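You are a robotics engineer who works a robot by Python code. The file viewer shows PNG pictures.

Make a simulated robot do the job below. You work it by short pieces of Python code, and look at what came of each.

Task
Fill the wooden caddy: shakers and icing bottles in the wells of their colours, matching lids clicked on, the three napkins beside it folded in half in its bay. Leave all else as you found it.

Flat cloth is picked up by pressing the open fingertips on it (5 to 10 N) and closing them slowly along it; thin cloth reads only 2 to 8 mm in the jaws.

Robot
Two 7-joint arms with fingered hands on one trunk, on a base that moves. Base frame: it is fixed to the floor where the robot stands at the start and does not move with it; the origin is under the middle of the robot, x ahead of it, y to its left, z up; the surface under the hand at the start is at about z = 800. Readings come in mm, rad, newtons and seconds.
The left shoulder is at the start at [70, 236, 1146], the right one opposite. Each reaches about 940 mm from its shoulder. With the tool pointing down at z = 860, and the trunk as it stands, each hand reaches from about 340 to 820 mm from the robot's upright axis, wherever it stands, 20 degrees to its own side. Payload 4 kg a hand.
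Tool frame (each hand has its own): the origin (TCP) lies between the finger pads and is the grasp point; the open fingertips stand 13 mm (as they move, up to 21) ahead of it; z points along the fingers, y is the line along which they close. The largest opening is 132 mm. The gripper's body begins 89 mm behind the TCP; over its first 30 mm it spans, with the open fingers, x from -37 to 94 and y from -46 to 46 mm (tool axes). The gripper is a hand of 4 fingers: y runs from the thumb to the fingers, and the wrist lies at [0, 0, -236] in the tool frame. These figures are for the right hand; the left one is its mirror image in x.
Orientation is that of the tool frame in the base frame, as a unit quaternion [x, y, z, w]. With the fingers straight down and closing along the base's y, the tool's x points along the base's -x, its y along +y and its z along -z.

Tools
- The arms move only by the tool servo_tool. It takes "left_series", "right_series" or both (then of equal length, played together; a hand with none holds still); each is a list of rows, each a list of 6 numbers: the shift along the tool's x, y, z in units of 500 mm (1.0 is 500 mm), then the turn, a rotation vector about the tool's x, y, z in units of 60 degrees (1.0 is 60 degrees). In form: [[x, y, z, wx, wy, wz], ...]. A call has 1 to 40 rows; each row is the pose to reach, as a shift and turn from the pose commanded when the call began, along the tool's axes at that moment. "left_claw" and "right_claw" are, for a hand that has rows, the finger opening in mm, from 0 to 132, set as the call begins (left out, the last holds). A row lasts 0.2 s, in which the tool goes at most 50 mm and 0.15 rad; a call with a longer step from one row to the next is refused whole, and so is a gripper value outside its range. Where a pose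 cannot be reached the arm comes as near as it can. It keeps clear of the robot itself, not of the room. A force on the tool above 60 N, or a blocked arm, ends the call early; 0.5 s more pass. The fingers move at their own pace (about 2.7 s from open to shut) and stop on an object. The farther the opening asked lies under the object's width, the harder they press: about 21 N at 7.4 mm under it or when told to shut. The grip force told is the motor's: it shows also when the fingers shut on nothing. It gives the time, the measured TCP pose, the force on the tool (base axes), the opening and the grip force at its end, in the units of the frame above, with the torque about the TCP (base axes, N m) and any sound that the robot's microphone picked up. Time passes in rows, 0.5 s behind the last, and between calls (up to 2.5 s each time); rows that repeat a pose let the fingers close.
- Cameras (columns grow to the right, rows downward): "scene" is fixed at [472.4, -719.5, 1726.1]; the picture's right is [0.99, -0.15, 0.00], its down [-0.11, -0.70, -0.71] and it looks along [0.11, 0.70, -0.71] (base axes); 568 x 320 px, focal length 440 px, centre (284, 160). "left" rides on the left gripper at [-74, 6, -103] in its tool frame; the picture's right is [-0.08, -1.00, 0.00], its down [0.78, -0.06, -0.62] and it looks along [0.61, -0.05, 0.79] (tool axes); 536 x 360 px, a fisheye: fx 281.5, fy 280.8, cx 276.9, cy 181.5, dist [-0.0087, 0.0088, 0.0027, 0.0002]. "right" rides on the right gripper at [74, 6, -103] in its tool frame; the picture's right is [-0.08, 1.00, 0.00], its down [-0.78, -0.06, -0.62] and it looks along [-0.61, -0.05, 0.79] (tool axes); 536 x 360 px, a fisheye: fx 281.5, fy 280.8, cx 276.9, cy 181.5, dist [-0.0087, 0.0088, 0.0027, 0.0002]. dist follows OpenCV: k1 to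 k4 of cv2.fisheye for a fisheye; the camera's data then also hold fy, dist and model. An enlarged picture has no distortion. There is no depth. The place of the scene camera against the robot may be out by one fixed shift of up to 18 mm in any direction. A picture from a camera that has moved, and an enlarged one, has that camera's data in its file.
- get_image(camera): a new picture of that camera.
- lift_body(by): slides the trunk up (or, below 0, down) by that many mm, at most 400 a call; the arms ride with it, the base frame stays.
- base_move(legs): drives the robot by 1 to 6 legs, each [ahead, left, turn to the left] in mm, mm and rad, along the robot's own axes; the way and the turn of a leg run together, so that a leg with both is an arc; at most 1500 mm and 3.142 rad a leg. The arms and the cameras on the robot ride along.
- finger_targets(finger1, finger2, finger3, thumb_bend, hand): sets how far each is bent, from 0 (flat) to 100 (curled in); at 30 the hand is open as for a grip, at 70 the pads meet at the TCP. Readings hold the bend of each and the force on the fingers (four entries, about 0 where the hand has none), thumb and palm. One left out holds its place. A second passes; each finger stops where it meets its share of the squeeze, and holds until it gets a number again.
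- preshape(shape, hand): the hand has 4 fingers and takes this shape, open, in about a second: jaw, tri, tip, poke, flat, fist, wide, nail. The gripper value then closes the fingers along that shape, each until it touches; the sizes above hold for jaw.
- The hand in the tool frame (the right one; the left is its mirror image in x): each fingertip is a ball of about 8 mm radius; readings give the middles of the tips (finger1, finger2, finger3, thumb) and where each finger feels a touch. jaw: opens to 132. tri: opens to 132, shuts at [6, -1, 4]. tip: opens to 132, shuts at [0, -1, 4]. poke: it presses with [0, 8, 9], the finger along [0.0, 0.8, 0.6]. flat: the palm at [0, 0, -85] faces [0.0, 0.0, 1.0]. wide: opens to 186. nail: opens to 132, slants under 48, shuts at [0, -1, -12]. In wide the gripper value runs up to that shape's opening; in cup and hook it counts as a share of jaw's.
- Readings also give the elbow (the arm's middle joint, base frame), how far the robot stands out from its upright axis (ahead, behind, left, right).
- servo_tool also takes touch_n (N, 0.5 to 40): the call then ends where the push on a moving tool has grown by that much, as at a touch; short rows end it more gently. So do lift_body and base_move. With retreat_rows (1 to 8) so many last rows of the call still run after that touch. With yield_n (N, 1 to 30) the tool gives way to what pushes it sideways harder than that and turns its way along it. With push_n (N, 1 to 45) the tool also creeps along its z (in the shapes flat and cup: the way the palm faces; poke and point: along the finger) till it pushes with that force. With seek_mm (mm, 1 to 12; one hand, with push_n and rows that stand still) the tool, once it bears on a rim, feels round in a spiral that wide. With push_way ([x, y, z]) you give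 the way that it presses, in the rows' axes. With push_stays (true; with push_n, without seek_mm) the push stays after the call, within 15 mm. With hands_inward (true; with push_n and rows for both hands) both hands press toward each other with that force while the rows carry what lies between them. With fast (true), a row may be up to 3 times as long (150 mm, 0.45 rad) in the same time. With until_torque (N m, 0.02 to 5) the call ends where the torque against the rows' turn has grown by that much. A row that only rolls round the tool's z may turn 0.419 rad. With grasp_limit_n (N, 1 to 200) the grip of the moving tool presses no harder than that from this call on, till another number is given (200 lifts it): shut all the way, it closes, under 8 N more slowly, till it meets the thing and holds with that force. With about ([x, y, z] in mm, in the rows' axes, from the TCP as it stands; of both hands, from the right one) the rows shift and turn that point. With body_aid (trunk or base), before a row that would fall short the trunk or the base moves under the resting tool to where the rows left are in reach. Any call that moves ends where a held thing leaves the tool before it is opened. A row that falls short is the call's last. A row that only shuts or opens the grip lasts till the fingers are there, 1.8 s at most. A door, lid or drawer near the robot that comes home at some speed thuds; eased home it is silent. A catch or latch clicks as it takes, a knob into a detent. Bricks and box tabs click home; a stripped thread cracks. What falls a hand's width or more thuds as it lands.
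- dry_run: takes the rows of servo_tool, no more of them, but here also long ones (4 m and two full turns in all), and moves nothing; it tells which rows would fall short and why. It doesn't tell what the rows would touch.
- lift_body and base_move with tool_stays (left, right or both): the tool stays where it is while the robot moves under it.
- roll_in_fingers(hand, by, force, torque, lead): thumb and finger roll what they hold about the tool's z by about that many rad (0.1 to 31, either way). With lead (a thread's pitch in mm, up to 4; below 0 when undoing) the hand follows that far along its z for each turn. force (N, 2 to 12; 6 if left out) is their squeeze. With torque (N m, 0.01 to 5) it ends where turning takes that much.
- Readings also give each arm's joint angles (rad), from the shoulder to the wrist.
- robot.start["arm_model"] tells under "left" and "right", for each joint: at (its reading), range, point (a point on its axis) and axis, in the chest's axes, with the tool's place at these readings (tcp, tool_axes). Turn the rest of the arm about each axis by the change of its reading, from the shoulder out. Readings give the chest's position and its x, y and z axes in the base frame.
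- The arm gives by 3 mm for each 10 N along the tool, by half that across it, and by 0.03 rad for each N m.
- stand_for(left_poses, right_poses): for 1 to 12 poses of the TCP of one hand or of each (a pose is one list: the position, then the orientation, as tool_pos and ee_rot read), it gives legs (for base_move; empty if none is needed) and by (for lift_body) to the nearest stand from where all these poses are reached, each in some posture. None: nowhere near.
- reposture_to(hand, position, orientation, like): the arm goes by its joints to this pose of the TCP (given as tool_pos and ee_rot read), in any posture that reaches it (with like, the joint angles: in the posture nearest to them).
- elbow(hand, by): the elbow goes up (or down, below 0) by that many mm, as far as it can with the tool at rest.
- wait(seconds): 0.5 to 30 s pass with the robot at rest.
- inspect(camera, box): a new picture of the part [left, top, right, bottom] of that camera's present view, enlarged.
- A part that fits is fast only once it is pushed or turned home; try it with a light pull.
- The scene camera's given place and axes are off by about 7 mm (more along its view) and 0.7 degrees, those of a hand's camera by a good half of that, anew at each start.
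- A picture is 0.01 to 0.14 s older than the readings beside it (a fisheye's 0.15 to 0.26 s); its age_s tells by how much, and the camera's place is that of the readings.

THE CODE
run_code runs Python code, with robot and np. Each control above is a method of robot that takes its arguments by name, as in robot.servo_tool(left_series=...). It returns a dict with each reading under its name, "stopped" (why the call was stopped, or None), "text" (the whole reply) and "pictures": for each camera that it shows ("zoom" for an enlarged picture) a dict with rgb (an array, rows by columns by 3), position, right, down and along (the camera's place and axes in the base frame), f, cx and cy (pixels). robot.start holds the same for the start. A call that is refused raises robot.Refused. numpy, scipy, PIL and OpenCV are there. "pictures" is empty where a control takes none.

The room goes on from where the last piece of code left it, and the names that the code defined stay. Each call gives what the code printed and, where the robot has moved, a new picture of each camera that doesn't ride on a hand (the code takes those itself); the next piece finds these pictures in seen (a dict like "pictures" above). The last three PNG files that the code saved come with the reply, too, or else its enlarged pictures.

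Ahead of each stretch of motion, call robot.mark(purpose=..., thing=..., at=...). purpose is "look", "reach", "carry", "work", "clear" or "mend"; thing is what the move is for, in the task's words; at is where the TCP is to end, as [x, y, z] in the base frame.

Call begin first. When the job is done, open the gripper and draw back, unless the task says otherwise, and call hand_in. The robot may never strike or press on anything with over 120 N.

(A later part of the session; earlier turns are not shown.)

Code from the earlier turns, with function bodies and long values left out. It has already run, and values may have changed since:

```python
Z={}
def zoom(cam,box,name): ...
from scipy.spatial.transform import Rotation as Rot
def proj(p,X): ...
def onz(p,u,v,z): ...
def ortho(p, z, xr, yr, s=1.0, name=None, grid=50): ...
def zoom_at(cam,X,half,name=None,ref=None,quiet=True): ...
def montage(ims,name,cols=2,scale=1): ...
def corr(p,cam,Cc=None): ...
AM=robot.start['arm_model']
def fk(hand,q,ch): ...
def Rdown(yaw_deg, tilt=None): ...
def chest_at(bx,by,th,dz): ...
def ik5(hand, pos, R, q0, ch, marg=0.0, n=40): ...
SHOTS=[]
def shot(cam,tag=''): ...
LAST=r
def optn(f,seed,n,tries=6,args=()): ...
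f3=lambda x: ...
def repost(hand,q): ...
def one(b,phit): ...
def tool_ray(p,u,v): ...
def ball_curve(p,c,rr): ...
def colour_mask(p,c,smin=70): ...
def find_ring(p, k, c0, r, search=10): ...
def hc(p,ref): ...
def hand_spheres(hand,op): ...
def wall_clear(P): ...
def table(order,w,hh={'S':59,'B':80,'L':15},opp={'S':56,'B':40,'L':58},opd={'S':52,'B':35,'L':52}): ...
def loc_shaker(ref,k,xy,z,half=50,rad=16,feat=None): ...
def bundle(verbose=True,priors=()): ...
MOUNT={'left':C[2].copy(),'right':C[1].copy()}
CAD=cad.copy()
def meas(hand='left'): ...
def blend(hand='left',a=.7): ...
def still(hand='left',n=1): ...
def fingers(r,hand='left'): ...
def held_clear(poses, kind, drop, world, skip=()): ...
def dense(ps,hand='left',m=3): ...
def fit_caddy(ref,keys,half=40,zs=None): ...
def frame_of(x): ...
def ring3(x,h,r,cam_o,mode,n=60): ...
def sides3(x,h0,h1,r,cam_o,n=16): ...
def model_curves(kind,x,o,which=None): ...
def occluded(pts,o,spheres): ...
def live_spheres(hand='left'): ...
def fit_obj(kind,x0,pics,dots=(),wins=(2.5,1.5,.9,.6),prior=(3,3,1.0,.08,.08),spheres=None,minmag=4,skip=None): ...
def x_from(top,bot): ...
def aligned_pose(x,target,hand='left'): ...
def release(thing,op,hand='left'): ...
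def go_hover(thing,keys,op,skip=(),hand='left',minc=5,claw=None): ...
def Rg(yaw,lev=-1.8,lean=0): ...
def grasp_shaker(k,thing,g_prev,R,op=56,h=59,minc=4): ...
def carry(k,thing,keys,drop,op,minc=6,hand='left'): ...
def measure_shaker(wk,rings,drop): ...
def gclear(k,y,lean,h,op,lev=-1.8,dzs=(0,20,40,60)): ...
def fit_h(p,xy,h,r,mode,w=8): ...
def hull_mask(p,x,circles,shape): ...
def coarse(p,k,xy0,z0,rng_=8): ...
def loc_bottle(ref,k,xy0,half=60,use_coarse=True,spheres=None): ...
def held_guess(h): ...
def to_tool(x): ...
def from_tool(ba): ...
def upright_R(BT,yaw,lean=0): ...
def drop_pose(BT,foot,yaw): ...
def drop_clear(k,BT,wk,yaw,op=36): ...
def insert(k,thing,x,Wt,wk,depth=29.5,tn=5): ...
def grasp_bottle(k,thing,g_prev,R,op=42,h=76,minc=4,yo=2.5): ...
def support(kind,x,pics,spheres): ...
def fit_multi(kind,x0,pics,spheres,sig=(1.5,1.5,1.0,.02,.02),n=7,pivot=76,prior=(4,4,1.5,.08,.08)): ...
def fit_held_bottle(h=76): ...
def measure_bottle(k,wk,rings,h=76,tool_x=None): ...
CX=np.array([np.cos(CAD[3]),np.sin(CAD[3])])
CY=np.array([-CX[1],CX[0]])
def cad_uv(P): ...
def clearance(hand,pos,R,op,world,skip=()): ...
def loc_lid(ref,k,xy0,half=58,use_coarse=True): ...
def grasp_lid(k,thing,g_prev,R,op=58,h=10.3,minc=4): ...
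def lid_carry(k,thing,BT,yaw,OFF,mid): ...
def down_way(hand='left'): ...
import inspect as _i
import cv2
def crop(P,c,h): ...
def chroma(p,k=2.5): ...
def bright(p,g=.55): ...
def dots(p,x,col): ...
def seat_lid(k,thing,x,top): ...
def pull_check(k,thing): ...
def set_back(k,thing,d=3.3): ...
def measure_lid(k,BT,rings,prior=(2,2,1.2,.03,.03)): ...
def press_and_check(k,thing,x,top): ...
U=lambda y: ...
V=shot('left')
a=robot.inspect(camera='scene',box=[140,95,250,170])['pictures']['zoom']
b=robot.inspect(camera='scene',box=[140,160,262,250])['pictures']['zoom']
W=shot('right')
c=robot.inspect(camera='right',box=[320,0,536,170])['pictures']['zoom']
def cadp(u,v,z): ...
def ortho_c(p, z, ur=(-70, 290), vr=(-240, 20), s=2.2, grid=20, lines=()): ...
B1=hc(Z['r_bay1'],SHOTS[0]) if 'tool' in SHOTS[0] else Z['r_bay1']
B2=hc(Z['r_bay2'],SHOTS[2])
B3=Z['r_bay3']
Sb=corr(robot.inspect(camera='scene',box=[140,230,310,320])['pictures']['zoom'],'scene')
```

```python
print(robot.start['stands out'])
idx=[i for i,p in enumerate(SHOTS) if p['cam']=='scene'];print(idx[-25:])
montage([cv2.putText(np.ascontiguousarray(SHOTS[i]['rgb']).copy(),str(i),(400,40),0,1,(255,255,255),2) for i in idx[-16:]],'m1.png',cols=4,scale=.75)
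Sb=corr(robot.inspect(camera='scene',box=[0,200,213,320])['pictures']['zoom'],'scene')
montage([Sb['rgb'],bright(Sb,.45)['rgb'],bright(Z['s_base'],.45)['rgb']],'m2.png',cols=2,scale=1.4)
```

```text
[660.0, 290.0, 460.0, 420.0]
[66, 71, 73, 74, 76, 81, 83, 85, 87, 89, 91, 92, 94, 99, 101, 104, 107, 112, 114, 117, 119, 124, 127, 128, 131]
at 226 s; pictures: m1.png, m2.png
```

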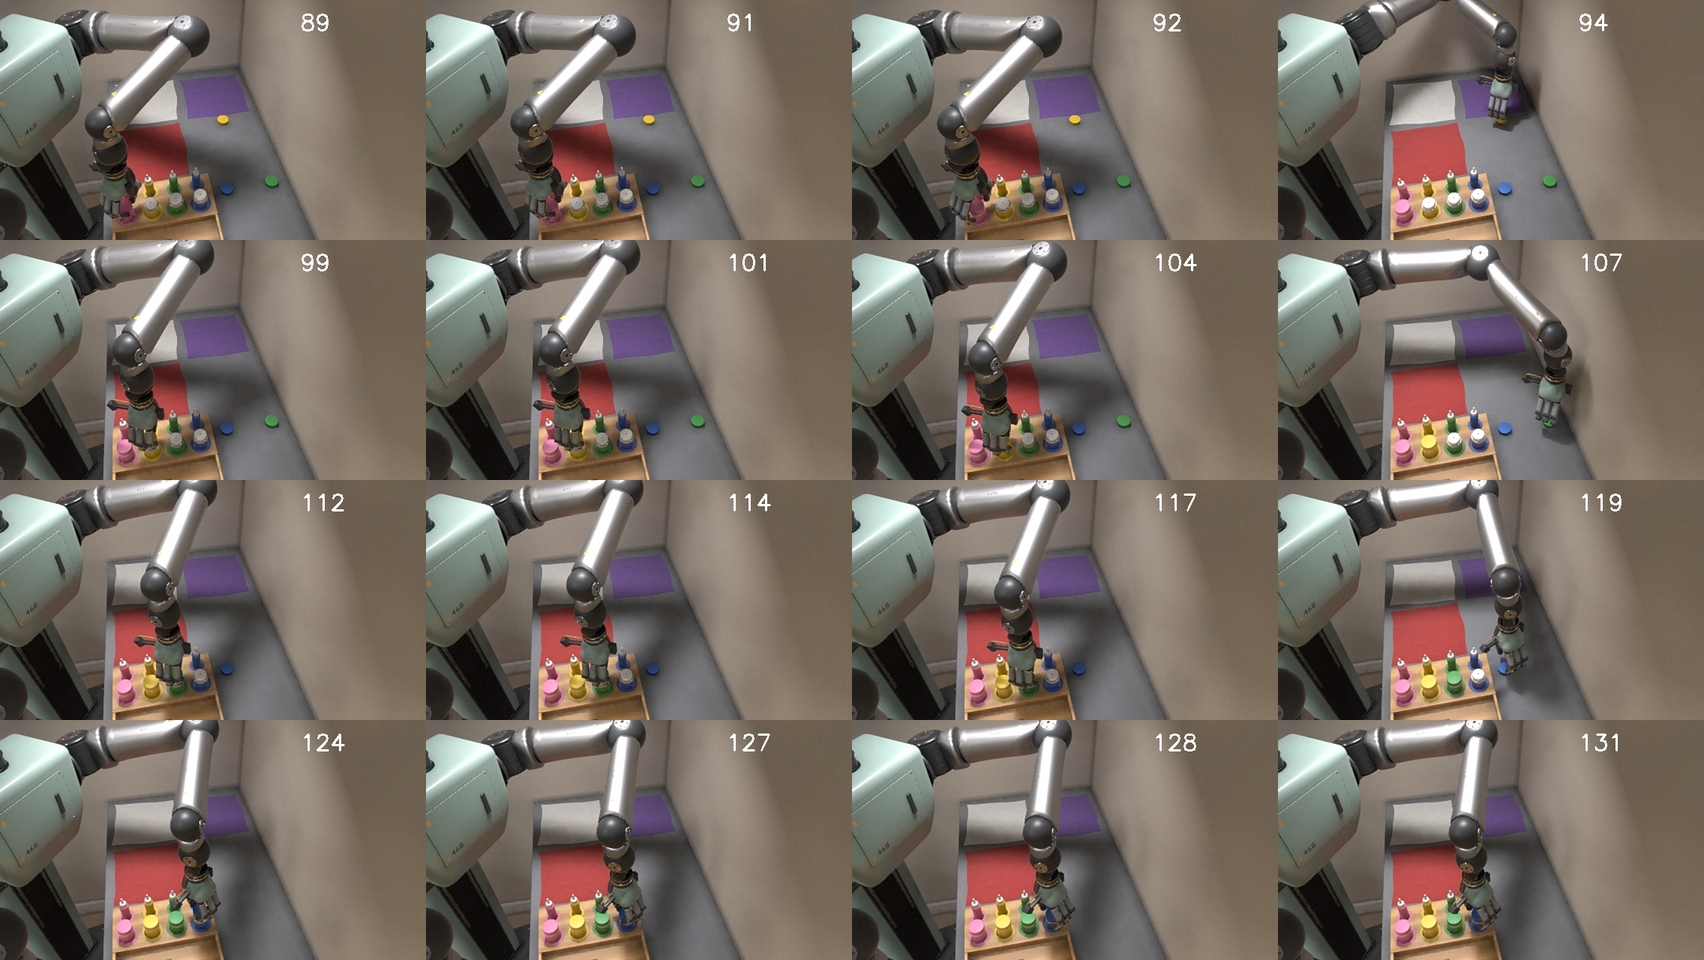

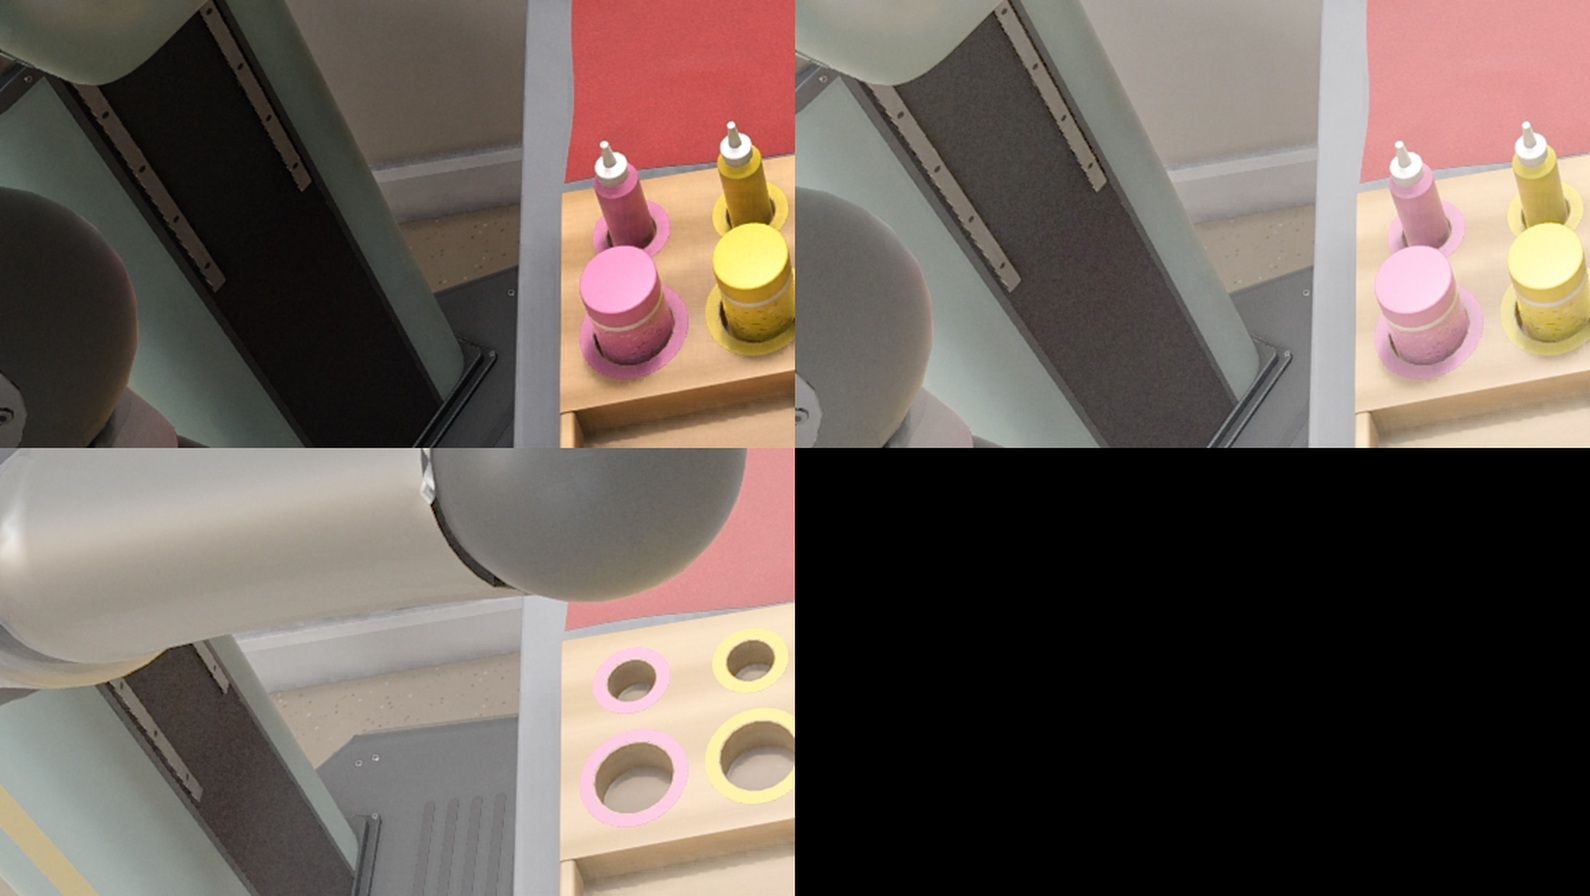

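```python
P=corr(SHOTS[107],'scene')
im=ortho(P,801.5,(170,830),(-120,540),s=1.5,name='m1.png')
pb=corr(Z['s_base'],'scene');H_,W_=pb['rgb'].shape[:2]
for z in(200,250,300,350):
    print(z,[onz(pb,u/1.4,(v-448)/1.4,z).round() for u,v in((355,736),(517,714),(316,768),(375,758),(379,815))])
now=Sb
for z in(200,250,300,350):
    print(z,[(Rot.from_euler('z',0.538).apply(onz(now,u/1.4,v/1.4,z)-[40.2,-8.4,0])).round() for u,v in((440,292),(517,267),(511,292),(495,350))])
```

```text
200 [array([-113.,  249.,  200.]), array([ 49., 253., 200.]), array([-146.,  218.,  200.]), array([-89., 221., 200.]), array([-76., 156., 200.])]
250 [array([-94., 218., 250.]), array([ 63., 221., 250.]), array([-126.,  187.,  250.]), array([-71., 190., 250.]), array([-58., 127., 250.])]
300 [array([-75., 186., 300.]), array([ 77., 189., 300.]), array([-106.,  156.,  300.]), array([-52., 159., 300.]), array([-40.,  98., 300.])]
350 [array([-56., 154., 350.]), array([ 91., 157., 350.]), array([-85., 125., 350.]), array([-34., 128., 350.]), array([-22.,  70., 350.])]
200 [array([-181.,  173.,  200.]), array([-125.,  228.,  200.]), array([-114.,  202.,  200.]), array([-89., 142., 200.])]
250 [array([-151.,  155.,  250.]), array([-97., 208., 250.]), array([-86., 182., 250.]), array([-62., 124., 250.])]
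300 [array([-121.,  136.,  300.]), array([-69., 187., 300.]), array([-58., 163., 300.]), array([-35., 107., 300.])]
350 [array([-90., 117., 350.]), array([-41., 167., 350.]), array([-30., 143., 350.]), array([ -8.,  89., 350.])]
at 226 s; pictures: m1.png
```

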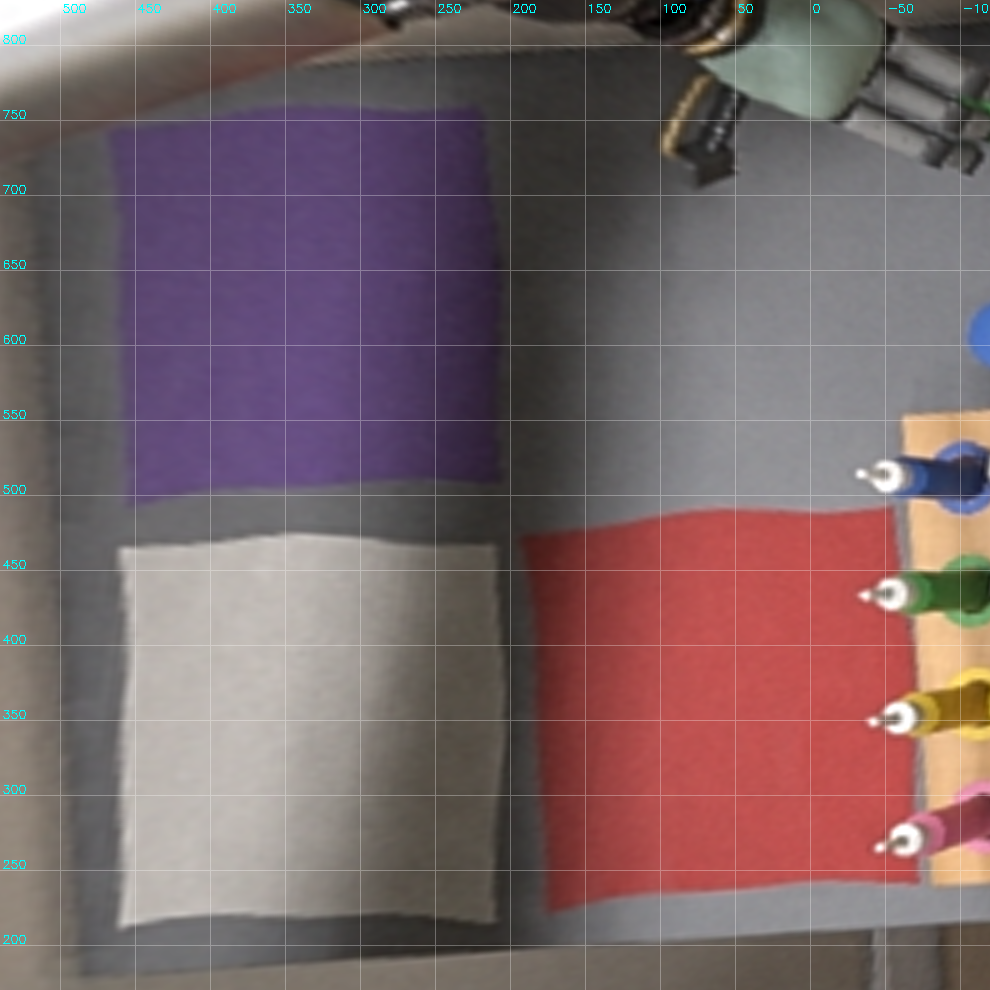

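```python
W=shot('right');c=hc(robot.inspect(camera='right',box=[230,0,450,110])['pictures']['zoom'],W)
montage([bright(c,.5)['rgb'],bright(dict(c,rgb=ortho(c,240,(-200,450),(-500,150),s=1.)),.5)['rgb'],bright(dict(c,rgb=ortho(hc(SHOTS[6],SHOTS[6]) ,240,(-200,450),(-500,150),s=1.)),.5)['rgb'],bright(SHOTS[2],.5)['rgb']],'m1.png',cols=2,scale=1.2)
print(W['position'],c['rgb'].shape)
```

```text
[ 196.9 -481.8 1156. ] (536, 536, 3)
at 226 s; pictures: m1.png
```

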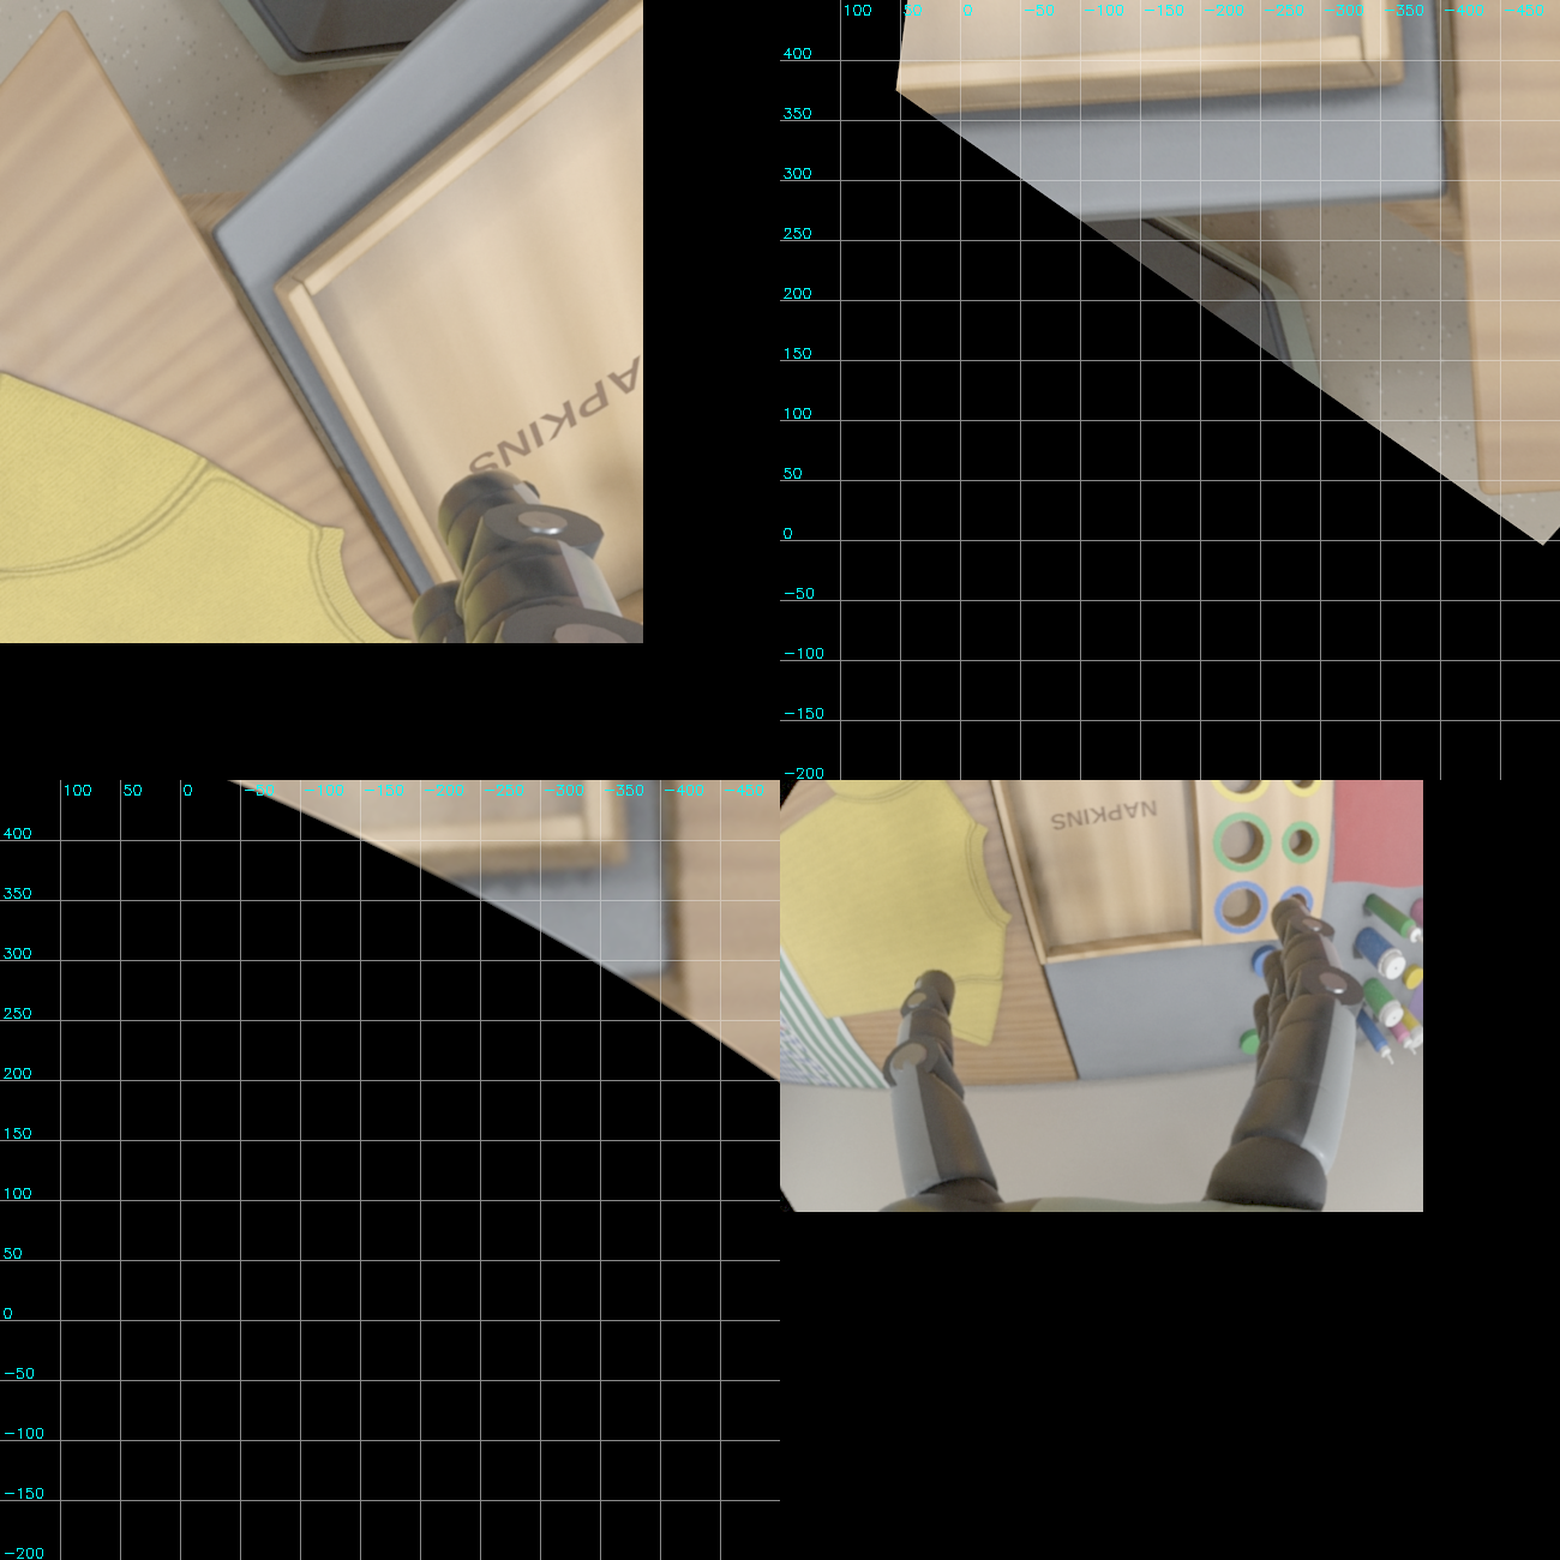

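```python
RG=np.array(AM['left']['range'])
def jac(hand,q,ch):
    p,Rt,pts,ax=fk(hand,q,ch);return p,Rt,pts,np.vstack([np.cross(ax,p-pts).T,ax.T*250])
def null_ring(hand,pos,R,q0,ch,step=.12,n=40):
    q,e=ik5(hand,pos,R,q0,ch,n=80)
    if e>1: return []
    out=[q.copy()];Rm=R.as_matrix()
    for sg in(1,-1):
        qq=q.copy();vp=None;L=[]
        for i in range(n):
            J=jac(hand,qq,ch)[3];v=np.linalg.svd(J)[2][-1]
            if vp is None: v=v*sg*np.sign(v[0]+1e-9)
            elif v@vp<0: v=-v
            vp=v;qq=qq+v*step
            for _ in range(3):
                p,Rt,pts,J=jac(hand,qq,ch);e=np.concatenate([pos-p,Rot.from_matrix(Rm@Rt.T).as_rotvec()*250]);qq=qq+np.linalg.pinv(J,1e-3)@e
            if np.linalg.norm(e)>2 or (qq[:6]<RG[:6,0]).any() or (qq[:6]>RG[:6,1]).any(): break
            L.append(qq.copy())
        out=out+L if sg>0 else L[::-1]+out
    return out
NAP={'red':np.array([[493,-56],[474,192],[222,177],[242,-72.]]),'white':np.array([[466,210],[464,461],[212,461],[216,210.]]),'purple':np.array([[760,220],[745,469],[493,455],[508,207.]])}
qL=np.array(LAST['left_joint angles']);qR=np.array(LAST['right_joint angles'])
def showring(hand,pos,yaw,st,q0=None,ev=3,R=None):
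    ch=chest_at(*st);q0=(qL if hand=='left' else qR) if q0 is None else q0
    L=null_ring(hand,np.array(pos,float),Rdown(yaw) if R is None else R,q0,ch);print(hand,pos,yaw,st,'shoulder',fk(hand,q0,ch)[2][1].round(),len(L))
    for q in L[::ev]+L[-1:]:
        el=fk(hand,q,ch)[2][3];print('   ',q,el.round(),wall_clear(el).round())
for st in[(20,-8,10,80),(20,-8,10,200)]:
    showring('left',(340,425,812),270,st);showring('right',(340,245,812),90,st)
showring('left',(620,428,812),270,(60,20,20,80));showring('right',(630,248,812),90,(60,20,20,80))
```

```text
left (340, 425, 812) 270 (20, -8, 10, 80) shoulder [  49.  235. 1226.] 15
    [ 1.    1.28 -1.24  2.07 -1.45 -0.25  2.15] [ 105.  574. 1165.] [-94.]
    [ 1.22  1.29 -1.51  2.08 -1.38 -0.22  2.16] [ 110.  576. 1185.] [-95.]
    [ 1.45  1.29 -1.78  2.09 -1.3  -0.19  2.18] [ 116.  577. 1204.] [-96.]
    [ 1.67  1.26 -2.04  2.1  -1.22 -0.16  2.19] [ 124.  576. 1225.] [-94.]
    [ 1.88  1.22 -2.31  2.1  -1.13 -0.13  2.22] [ 134.  573. 1249.] [-90.]
    [ 2.01  1.16 -2.49  2.11 -1.05 -0.1   2.24] [ 144.  568. 1269.] [-85.]
right (340, 245, 812) 90 (20, -8, 10, 80) shoulder [ 131. -229. 1226.] 4
    [ 1.42 -0.37 -1.75  1.34 -1.42 -0.11  0.31] [ 408.  -24. 1172.] [403.]
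    [ 1.57 -0.4  -1.91  1.39 -1.24  0.06  0.41] [ 407.  -15. 1217.] [405.]
    [ 1.57 -0.4  -1.91  1.39 -1.24  0.06  0.41] [ 407.  -15. 1217.] [405.]
left (340, 425, 812) 270 (20, -8, 10, 200) shoulder [  49.  235. 1346.] 23
    [ 0.28  1.   -0.58  1.79 -1.45 -0.59  1.82] [  79.  528. 1159.] [-50.]
    [ 0.44  1.09 -0.84  1.81 -1.33 -0.5   1.87] [  92.  545. 1191.] [-65.]
    [ 0.63  1.15 -1.12  1.82 -1.23 -0.44  1.91] [ 106.  555. 1218.] [-74.]
    [ 0.84  1.17 -1.39  1.84 -1.14 -0.38  1.95] [ 120.  560. 1241.] [-79.]
    [ 1.05  1.17 -1.66  1.85 -1.06 -0.34  1.99] [ 134.  563. 1262.] [-81.]
    [ 1.26  1.15 -1.93  1.86 -0.97 -0.29  2.04] [ 150.  563. 1284.] [-80.]
    [ 1.46  1.1  -2.2   1.87 -0.87 -0.25  2.09] [ 170.  560. 1307.] [-76.]
    [ 1.63  1.02 -2.47  1.88 -0.74 -0.2   2.15] [ 196.  551. 1333.] [-65.]
    [ 1.68  0.98 -2.55  1.89 -0.7  -0.19  2.18] [ 206.  547. 1343.] [-60.]
right (340, 245, 812) 90 (20, -8, 10, 200) shoulder [ 131. -229. 1346.] 7
    [ 0.91 -0.36 -1.49  0.98 -1.46 -0.69 -0.13] [ 350.  -37. 1154.] [462.]
    [ 1.03 -0.37 -1.69  1.02 -1.37 -0.47 -0.02] [ 367.  -30. 1183.] [445.]
    [ 1.16 -0.4  -1.89  1.07 -1.26 -0.26  0.1 ] [ 378.  -19. 1215.] [434.]
    [ 1.16 -0.4  -1.89  1.07 -1.26 -0.26  0.1 ] [ 378.  -19. 1215.] [434.]
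left (620, 428, 812) 270 (60, 20, 20, 80) shoulder [  47.  265. 1226.] 15
    [ 1.39  0.28 -1.51  0.74 -1.45 -0.13  1.68] [ 342.  440. 1165.] [55.]
    [ 1.47  0.28 -1.75  0.81 -1.35  0.07  1.77] [ 344.  443. 1185.] [53.]
    [ 1.56  0.27 -1.99  0.89 -1.23  0.25  1.89] [ 347.  442. 1208.] [54.]
    [ 1.64  0.24 -2.21  0.97 -1.07  0.4   2.03] [ 350.  437. 1232.] [59.]
    [ 1.72  0.2  -2.42  1.04 -0.89  0.52  2.18] [ 354.  427. 1255.] [69.]
    [ 1.77  0.16 -2.55  1.08 -0.75  0.58  2.29] [ 357.  419. 1268.] [78.]
right (630, 248, 812) 90 (60, 20, 20, 80) shoulder [ 208. -178. 1226.] 16
    [ 1.37 -0.11 -1.52  0.68 -1.46 -0.18 -0.44] [ 500.    1. 1161.] [311.]
    [ 1.45 -0.11 -1.75  0.76 -1.37  0.04 -0.34] [ 504.    1. 1181.] [307.]
    [ 1.54 -0.12 -1.97  0.84 -1.25  0.23 -0.22] [ 505.    3. 1203.] [305.]
    [ 1.63 -0.14 -2.17  0.93 -1.09  0.4  -0.07] [ 503.    8. 1227.] [307.]
    [ 1.71 -0.18 -2.36  1.01 -0.9   0.52  0.09] [ 497.   15. 1251.] [312.]
    [ 1.78 -0.23 -2.53  1.07 -0.69  0.61  0.26] [ 488.   25. 1271.] [321.]
    [ 1.78 -0.23 -2.53  1.07 -0.69  0.61  0.26] [ 488.   25. 1271.] [321.]
at 226 s; pictures: none, as the robot has not moved
```

```python
from scipy.spatial import cKDTree
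import time
def rotm(a,th):
    a=np.asarray(a,float);a=a/np.linalg.norm(a);K=np.array([[0,-a[2],a[1]],[a[2],0,-a[0]],[-a[1],a[0],0]])
    return np.eye(3)+np.sin(th)[:,None,None]*K+(1-np.cos(th))[:,None,None]*(K@K)
def fkv(hand,Q):
    m=AM[hand];N=len(Q);R=np.tile(np.eye(3),(N,1,1));t=np.zeros((N,3));P=[];A=[]
    for i in range(7):
        p=np.array(m['point'][i],float);a=np.array(m['axis'][i],float);a/=np.linalg.norm(a)
        P.append(R@p+t);A.append(R@a)
        Ri=rotm(a,Q[:,i]-m['at'][i]);t=t+(R@(p-Ri@p)[...,None])[...,0];R=R@Ri
    return R@np.array(m['tcp'])+t,R@np.array(m['tool_axes']).T,np.stack(P,1),np.stack(A,1)
q0=np.zeros((1,7));o=fkv('left',q0);print(o[0].round(),o[2].round(),o[3].round(2),o[1].round(2))
o=fkv('right',q0);print(o[0].round(),o[2].round(),o[3].round(2),o[1].round(2))
```

```text
[[  69.  236. -942.]] [[[  65.  162.    1.]
  [  65.  235.    1.]
  [  66.  235. -104.]
  [  98.  236. -347.]
  [  68.  236. -627.]
  [  68.  236. -705.]
  [  68.  236. -760.]]] [[[ 0. -1. -0.]
  [ 1. -0.  0.]
  [-0. -0.  1.]
  [ 0. -1. -0.]
  [ 1. -0.  0.]
  [-0. -1. -0.]
  [-0. -0.  1.]]] [[[ 0.  1.  0.]
  [ 1. -0.  0.]
  [ 0.  0. -1.]]]
[[  69. -236. -942.]] [[[  65. -162.    0.]
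  [  65. -236.    0.]
  [  66. -236. -104.]
  [  98. -235. -347.]
  [  68. -235. -627.]
  [  68. -236. -706.]
  [  69. -236. -761.]]] [[[ 0. -1. -0.]
  [-1.  0. -0.]
  [ 0.  0. -1.]
  [-0. -1. -0.]
  [-1.  0. -0.]
  [-0. -1. -0.]
  [ 0.  0. -1.]]] [[[ 0.  1.  0.]
  [ 1. -0.  0.]
  [ 0.  0. -1.]]]
at 226 s; pictures: none, as the robot has not moved
```

```python
t0=time.time();rg_=np.random.default_rng(0);TB=[]
for it in range(14):
    N=200000;Q=np.zeros((N,7));Q[:,:4]=rg_.uniform(RG[:4,0],RG[:4,1],(N,4))
    R4=rotm([0,-1,0],Q[:,0])@rotm([1,0,0],Q[:,1])@rotm([0,0,1],Q[:,2])@rotm([0,-1,0],Q[:,3])
    d=-R4[:,2,:]   # wanted tool z in link-4 axes
    # z_t=Rx(q5)Ry(-q6)(0,0,-1) = (sin q6, sin q5 cos q6, -cos q5 cos q6)
    sg=np.where(-d[:,2]>=0,1.,-1.);c6=sg*np.hypot(d[:,1],d[:,2]);Q[:,5]=np.arctan2(d[:,0],c6);Q[:,4]=np.arctan2(d[:,1]*sg,-d[:,2]*sg)
    Q=Q[(np.abs(Q[:,4])<1.47)&(np.abs(Q[:,5])<2.01)]
    p,Rt,P,A=fkv('left',Q);ok=(p[:,2]>-680)&(p[:,2]<0)&(p[:,0]>-50)
    ya=np.degrees(np.arctan2(-Rt[:,0,1],Rt[:,1,1]))
    TB.append(np.hstack([p,P[:,3],P[:,4],Q,ya[:,None],Rt[:,2,2:3]])[ok])
TB=np.vstack(TB);print(TB.shape,TB[:,-1].max(),time.time()-t0)
TREE=cKDTree(TB[:,:3])
# check yaw sign
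Qt=TB[:1,9:16].copy();Qt[0,6]=.3;o=fkv('left',Qt);print(TB[0,16],np.degrees(np.arctan2(-o[1][0,0,1],o[1][0,1,1])))
```

```text
(711660, 18) -1.0000024620127503 7.059879302978516
-168.87006128544525 -151.68143515757325
at 226 s; pictures: none, as the robot has not moved
```

```python
def box_d(P,lo,hi): 
    d=np.maximum(np.maximum(lo-P,P-hi),0);return np.linalg.norm(d,axis=-1)
def cands(hand,pos,yaw,st,rad=22):
    cp,cR_=chest_at(*st);l=cR_.T@(np.asarray(pos,float)-cp);m=np.array([1,1 if hand=='left' else -1,1.]);yl=yaw-st[2]
    if hand=='right': yl=-yl-180
    ii=TREE.query_ball_point(l*m,rad)
    if not ii: return None
    T=TB[ii];Q=T[:,9:16].copy();Q[:,6]=np.radians((yl-T[:,16]+180)%360-180)
    jm=np.minimum(Q-RG[:,0],RG[:,1]-Q);jm[:,3]=np.minimum(jm[:,3],Q[:,3]-.55);jm=jm.min(1)
    sh=np.array([65,235,1.]);el=T[:,3:6];wr=T[:,6:9]
    pts=np.stack([sh+(el-sh)*f for f in(.5,.75,1.)]+[el+(wr-el)*f for f in(.33,.66,1.)]+[T[:,:3]+[0,0,120]],1);rad_=np.array([52,52,62,48,48,52,70])
    bc=np.minimum(box_d(pts,np.array([-150,-165,-200.]),np.array([135,165,150.]))-rad_,np.linalg.norm(pts-[65,-235,0],axis=2)-75-rad_)[:,1:].min(1)
    Wp=(pts*m)@cR_.T+cp
    wc=(wall_clear(Wp[:,:5].reshape(-1,3)).reshape(-1,5)-rad_[:5]).min(1)
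    zc=Wp[:,2,2]-62-935
    return Q,jm,bc,np.minimum(wc,zc+20),Wp[:,2]
def best(hand,pos,yaw,st,sel=None):
    c=cands(hand,pos,yaw,st)
    if c is None: return -99,None,None
    Q,jm,bc,wc,el=c;s=np.minimum(np.minimum(jm*200,bc),wc)
    if sel is not None: s=np.where(sel(Q),s,-99)
    i=np.argmax(s);return s[i],Q[i],el[i]
def pinch_pts(nm,along,inset=35):
    C=NAP[nm];a,b=((C[0]+C[3])/2,(C[1]+C[2])/2) if along=='y' else ((C[2]+C[3])/2,(C[0]+C[1])/2)
    d=(b-a)/np.linalg.norm(b-a);az=np.degrees(np.arctan2(d[1],d[0]))
    return np.array([*(b-d*inset),812]),az+180,np.array([*(a+d*inset),812]),az
def scan(PL,yl,PR,yr,xs=range(-200,101,50),ys=range(-150,121,45),hs=range(-70,51,10),dzs=(80,160,240,300),top=8,sel=None):
    out=[]
    for bx in xs:
      for by in ys:
        for h in hs:
          for dz in dzs:
            st=(bx,by,h,dz);a=best('left',PL,yl,st,sel)
            if a[0]<0: continue
            b=best('right',PR,yr,st,sel);out.append((min(a[0],b[0]),st,a,b))
    out.sort(key=lambda t:-t[0])
    for s,st,a,b in out[:top]: print(round(s),st,a[1].round(1),a[2].round(),None if b[1] is None else b[1].round(1))
    return out
t0=time.time();RES={}
for nm in('white','purple','red'):
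    for al in 'yx':
        pp=pinch_pts(nm,al);print(nm,al,pp);RES[nm,al]=scan(*pp,top=6)
print(time.time()-t0)
```

```text
white y (array([338.42, 426.  , 812.  ]), np.float64(270.68477750700913), array([340.58, 245.  , 812.  ]), np.float64(90.68477750700914))
70 (0, -150, 50, 160) [ 1.5  0.1 -2.2  0.9 -1.   0.3  1.6] [  86.  323. 1266.] [ 1.5  0.1 -2.1  1.3 -1.   0.   0.6]
68 (0, -150, 50, 80) [ 1.7  0.2 -2.2  1.1 -1.1  0.4  1.7] [  69.  339. 1244.] [ 1.7  0.  -2.1  1.4 -1.   0.2  0.7]
68 (100, -150, 50, 300) [ 0.5  0.1 -0.2  0.9 -0.8 -1.3  0. ] [  60.  225. 1156.] [ 1.  -0.1 -1.8  1.  -1.1 -0.4  0.3]
63 (-150, -60, 30, 160) [ 0.7 -0.1 -0.1  1.   0.  -1.7 -0.5] [  12.  279. 1052.] [ 1.5 -0.1 -2.1  1.  -1.1  0.2  0.1]
62 (-50, -150, 40, 160) [ 0.7 -0.  -0.   1.  -0.1 -1.7 -0.6] [  47.  225. 1057.] [ 1.5 -0.1 -2.1  1.1 -1.   0.1  0.4]
61 (100, 75, 30, 240) [-0.2  0.1 -0.3  1.9  0.6 -1.7 -0.7] [  -0.  330. 1041.] [ 1.2 -0.  -2.1  1.7 -1.1 -0.4  0.6]
white x (array([430. , 335.5, 812. ]), np.float64(180.0), array([249. , 335.5, 812. ]), np.float64(0.0))
55 (100, -15, 50, 300) [ 0.8  0.  -1.3  0.9 -1.1 -0.8 -0.3] [ 143.  360. 1198.] [ 0.8 -0.1 -1.7  1.2 -1.2 -0.6  2. ]
55 (50, -60, 50, 240) [ 1.3 -0.1 -2.   0.9 -1.1 -0.   0.2] [ 171.  352. 1268.] [ 1.1 -0.1 -1.8  1.1 -1.2 -0.3  2.1]
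52 (0, -15, 40, 240) [ 1.3 -0.1 -2.2  0.9 -0.9  0.1  0.4] [ 192.  368. 1270.] [ 1.2 -0.1 -2.   1.3 -1.1 -0.3  2.1]
52 (-50, -15, 40, 160) [ 1.4 -0.1 -2.   0.9 -1.2  0.1  0.4] [ 159.  365. 1240.] [ 1.4 -0.1 -2.   1.3 -1.2 -0.1  2.1]
52 (50, -60, 50, 160) [ 1.4 -0.1 -2.   1.  -1.1  0.1  0.3] [ 185.  360. 1248.] [ 1.4 -0.1 -2.   1.3 -1.1 -0.1  2.4]
51 (50, -60, 50, 80) [ 1.7 -0.1 -2.3  1.3 -0.9  0.3  0.6] [ 186.  365. 1252.] [ 1.6 -0.1 -1.9  1.4 -1.2  0.   2.5]
purple y (array([621.11, 427.06, 812.  ]), np.float64(273.45430646482555), array([631.89, 248.44, 812.  ]), np.float64(93.45430646482558))
51 (100, 30, 20, 160) [ 0.6 -0.   0.   1.1 -0.6 -1.7  0.2] [ 289.  334. 1028.] [ 1.4 -0.1 -2.   1.  -1.2  0.1 -0.1]
51 (50, 75, 20, 160) [ 0.6 -0.1 -0.1  1.1  0.1 -1.7 -0.2] [ 249.  363. 1032.] [ 1.5  0.  -2.2  1.1 -1.   0.2 -0.1]
50 (100, -15, 30, 160) [ 0.7 -0.2 -0.2  0.9  0.2 -1.6 -0.4] [ 288.  298. 1067.] [ 1.5  0.1 -2.1  1.2 -1.   0.2  0. ]
49 (100, 30, 30, 160) [ 0.7 -0.2 -0.2  1.  -0.1 -1.7 -0.1] [ 278.  335. 1055.] [ 1.5  0.2 -2.2  1.2 -1.   0.1  0. ]
48 (100, -60, 30, 80) [ 0.9 -0.1  0.1  0.8 -0.8 -1.7  0.3] [ 308.  301. 1033.] [ 1.7 -0.1 -2.2  1.  -1.1  0.4  0. ]
46 (50, 120, 20, 160) [ 0.6 -0.2 -0.4  1.1  0.6 -1.7 -0.5] [ 265.  380. 1042.] [ 1.5  0.2 -2.2  1.2 -1.   0.1 -0.1]
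purple x (array([717.55, 342.63, 812.  ]), np.float64(183.0664855011259), array([535.45, 332.87, 812.  ]), np.float64(3.0664855011258934))
36 (100, 75, 20, 80) [ 0.8 -0.2 -0.2  0.9 -0.2 -1.7 -1.4] [ 363.  338. 1013.] [ 1.6 -0.2 -2.   1.4 -1.2  0.2  1.8]
36 (100, 120, 10, 80) [ 0.9 -0.2  0.2  0.8 -1.2 -1.8 -0.5] [ 415.  357. 1025.] [ 1.5 -0.2 -1.9  1.3 -1.3  0.   1.7]
36 (100, 120, 20, 80) [ 1.6 -0.2 -2.3  0.7 -1.   0.6  0.8] [ 434.  396. 1208.] [ 1.7 -0.  -2.1  1.6 -1.   0.2  1.9]
33 (100, 120, 10, 240) [ 0.7 -0.1 -0.2  0.7 -0.3 -1.4 -1.2] [ 377.  364. 1140.] [ 0.8 -0.2 -1.2  0.7 -1.2 -0.9  0.8]
32 (50, 120, 10, 80) [ 0.9 -0.1 -0.   0.8 -0.4 -1.7 -1.2] [ 367.  369. 1029.] [ 1.6 -0.2 -2.   1.2 -1.1  0.2  1.6]
32 (100, 30, 20, 80) [ 0.8 -0.2 -0.1  0.8 -0.5 -1.7 -1.2] [ 366.  316. 1022.] [ 1.6 -0.2 -2.   1.2 -1.1  0.2  1.8]
red y (array([350.74, 149.61, 812.  ]), np.float64(274.4868526385484), array([364.76, -29.11, 812.  ]), np.float64(94.48685263854841))
104 (0, -150, 30, 300) [ 1.2  0.3 -2.   1.4 -0.9 -0.3  2.2] [ 175.  309. 1305.] [ 1.1  0.3 -2.   1.5 -0.9 -0.4  0.1]
102 (-100, -150, 20, 300) [ 1.2  0.2 -2.   1.1 -0.9 -0.1  2.2] [ 164.  247. 1299.] [ 1.1  0.1 -2.   1.2 -1.  -0.2 -0.3]
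102 (-100, -60, 10, 300) [ 1.1  0.3 -2.   1.2 -0.9 -0.2  2.4] [ 217.  307. 1293.] [ 1.1  0.1 -2.   1.2 -1.  -0.2 -0.4]
100 (-100, -60, 20, 300) [ 1.2  0.1 -2.   1.2 -1.  -0.2  2.4] [ 180.  314. 1309.] [ 1.2  0.4 -2.1  1.5 -0.9 -0.3 -0.3]
99 (0, -105, 20, 300) [ 1.1  0.3 -2.   1.5 -0.9 -0.4  2.4] [ 238.  328. 1294.] [ 1.1  0.3 -2.   1.6 -1.  -0.4 -0. ]
98 (-150, -60, 10, 300) [ 1.2  0.2 -2.   1.1 -0.9 -0.1  2.4] [ 179.  285. 1299.] [ 1.1  0.1 -1.9  1.1 -1.  -0.2 -0.5]
red x (array([448.57,  65.85, 812.  ]), np.float64(183.52669081066674), array([266.93,  54.65, 812.  ]), np.float64(3.5266908106667305))
97 (100, 75, -10, 300) [ 1.   0.2 -2.   1.5 -1.  -0.5  1.5] [ 502.  300. 1254.] [-0.1  0.4 -1.3  1.8  0.3 -1.5 -0.8]
97 (100, 120, -10, 300) [ 1.1  0.2 -2.1  1.6 -1.  -0.4  1.6] [ 514.  312. 1276.] [-0.3  0.4 -1.   1.9  0.2 -1.4 -0.9]
93 (50, 75, 0, 300) [ 1.2  0.1 -2.1  1.4 -1.  -0.3  1.4] [ 435.  316. 1294.] [-0.2  0.3 -1.   1.8 -0.  -1.5 -0.6]
93 (50, 120, -10, 300) [ 1.2  0.1 -2.1  1.4 -1.  -0.3  1.6] [ 471.  291. 1294.] [-0.3  0.3 -0.8  1.9 -0.2 -1.5 -0.7]
92 (100, 120, -20, 300) [ 1.   0.3 -1.9  1.6 -1.  -0.6  1.6] [ 532.  306. 1245.] [-0.2  0.3 -1.1  1.8  0.  -1.4 -0.9]
92 (100, 30, 10, 300) [ 1.1  0.1 -2.1  1.5 -1.  -0.4  1.3] [ 434.  319. 1282.] [-0.2  0.4 -1.3  1.9  0.6 -1.5 -0.7]
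4.799606561660767
at 226 s; pictures: none, as the robot has not moved
```

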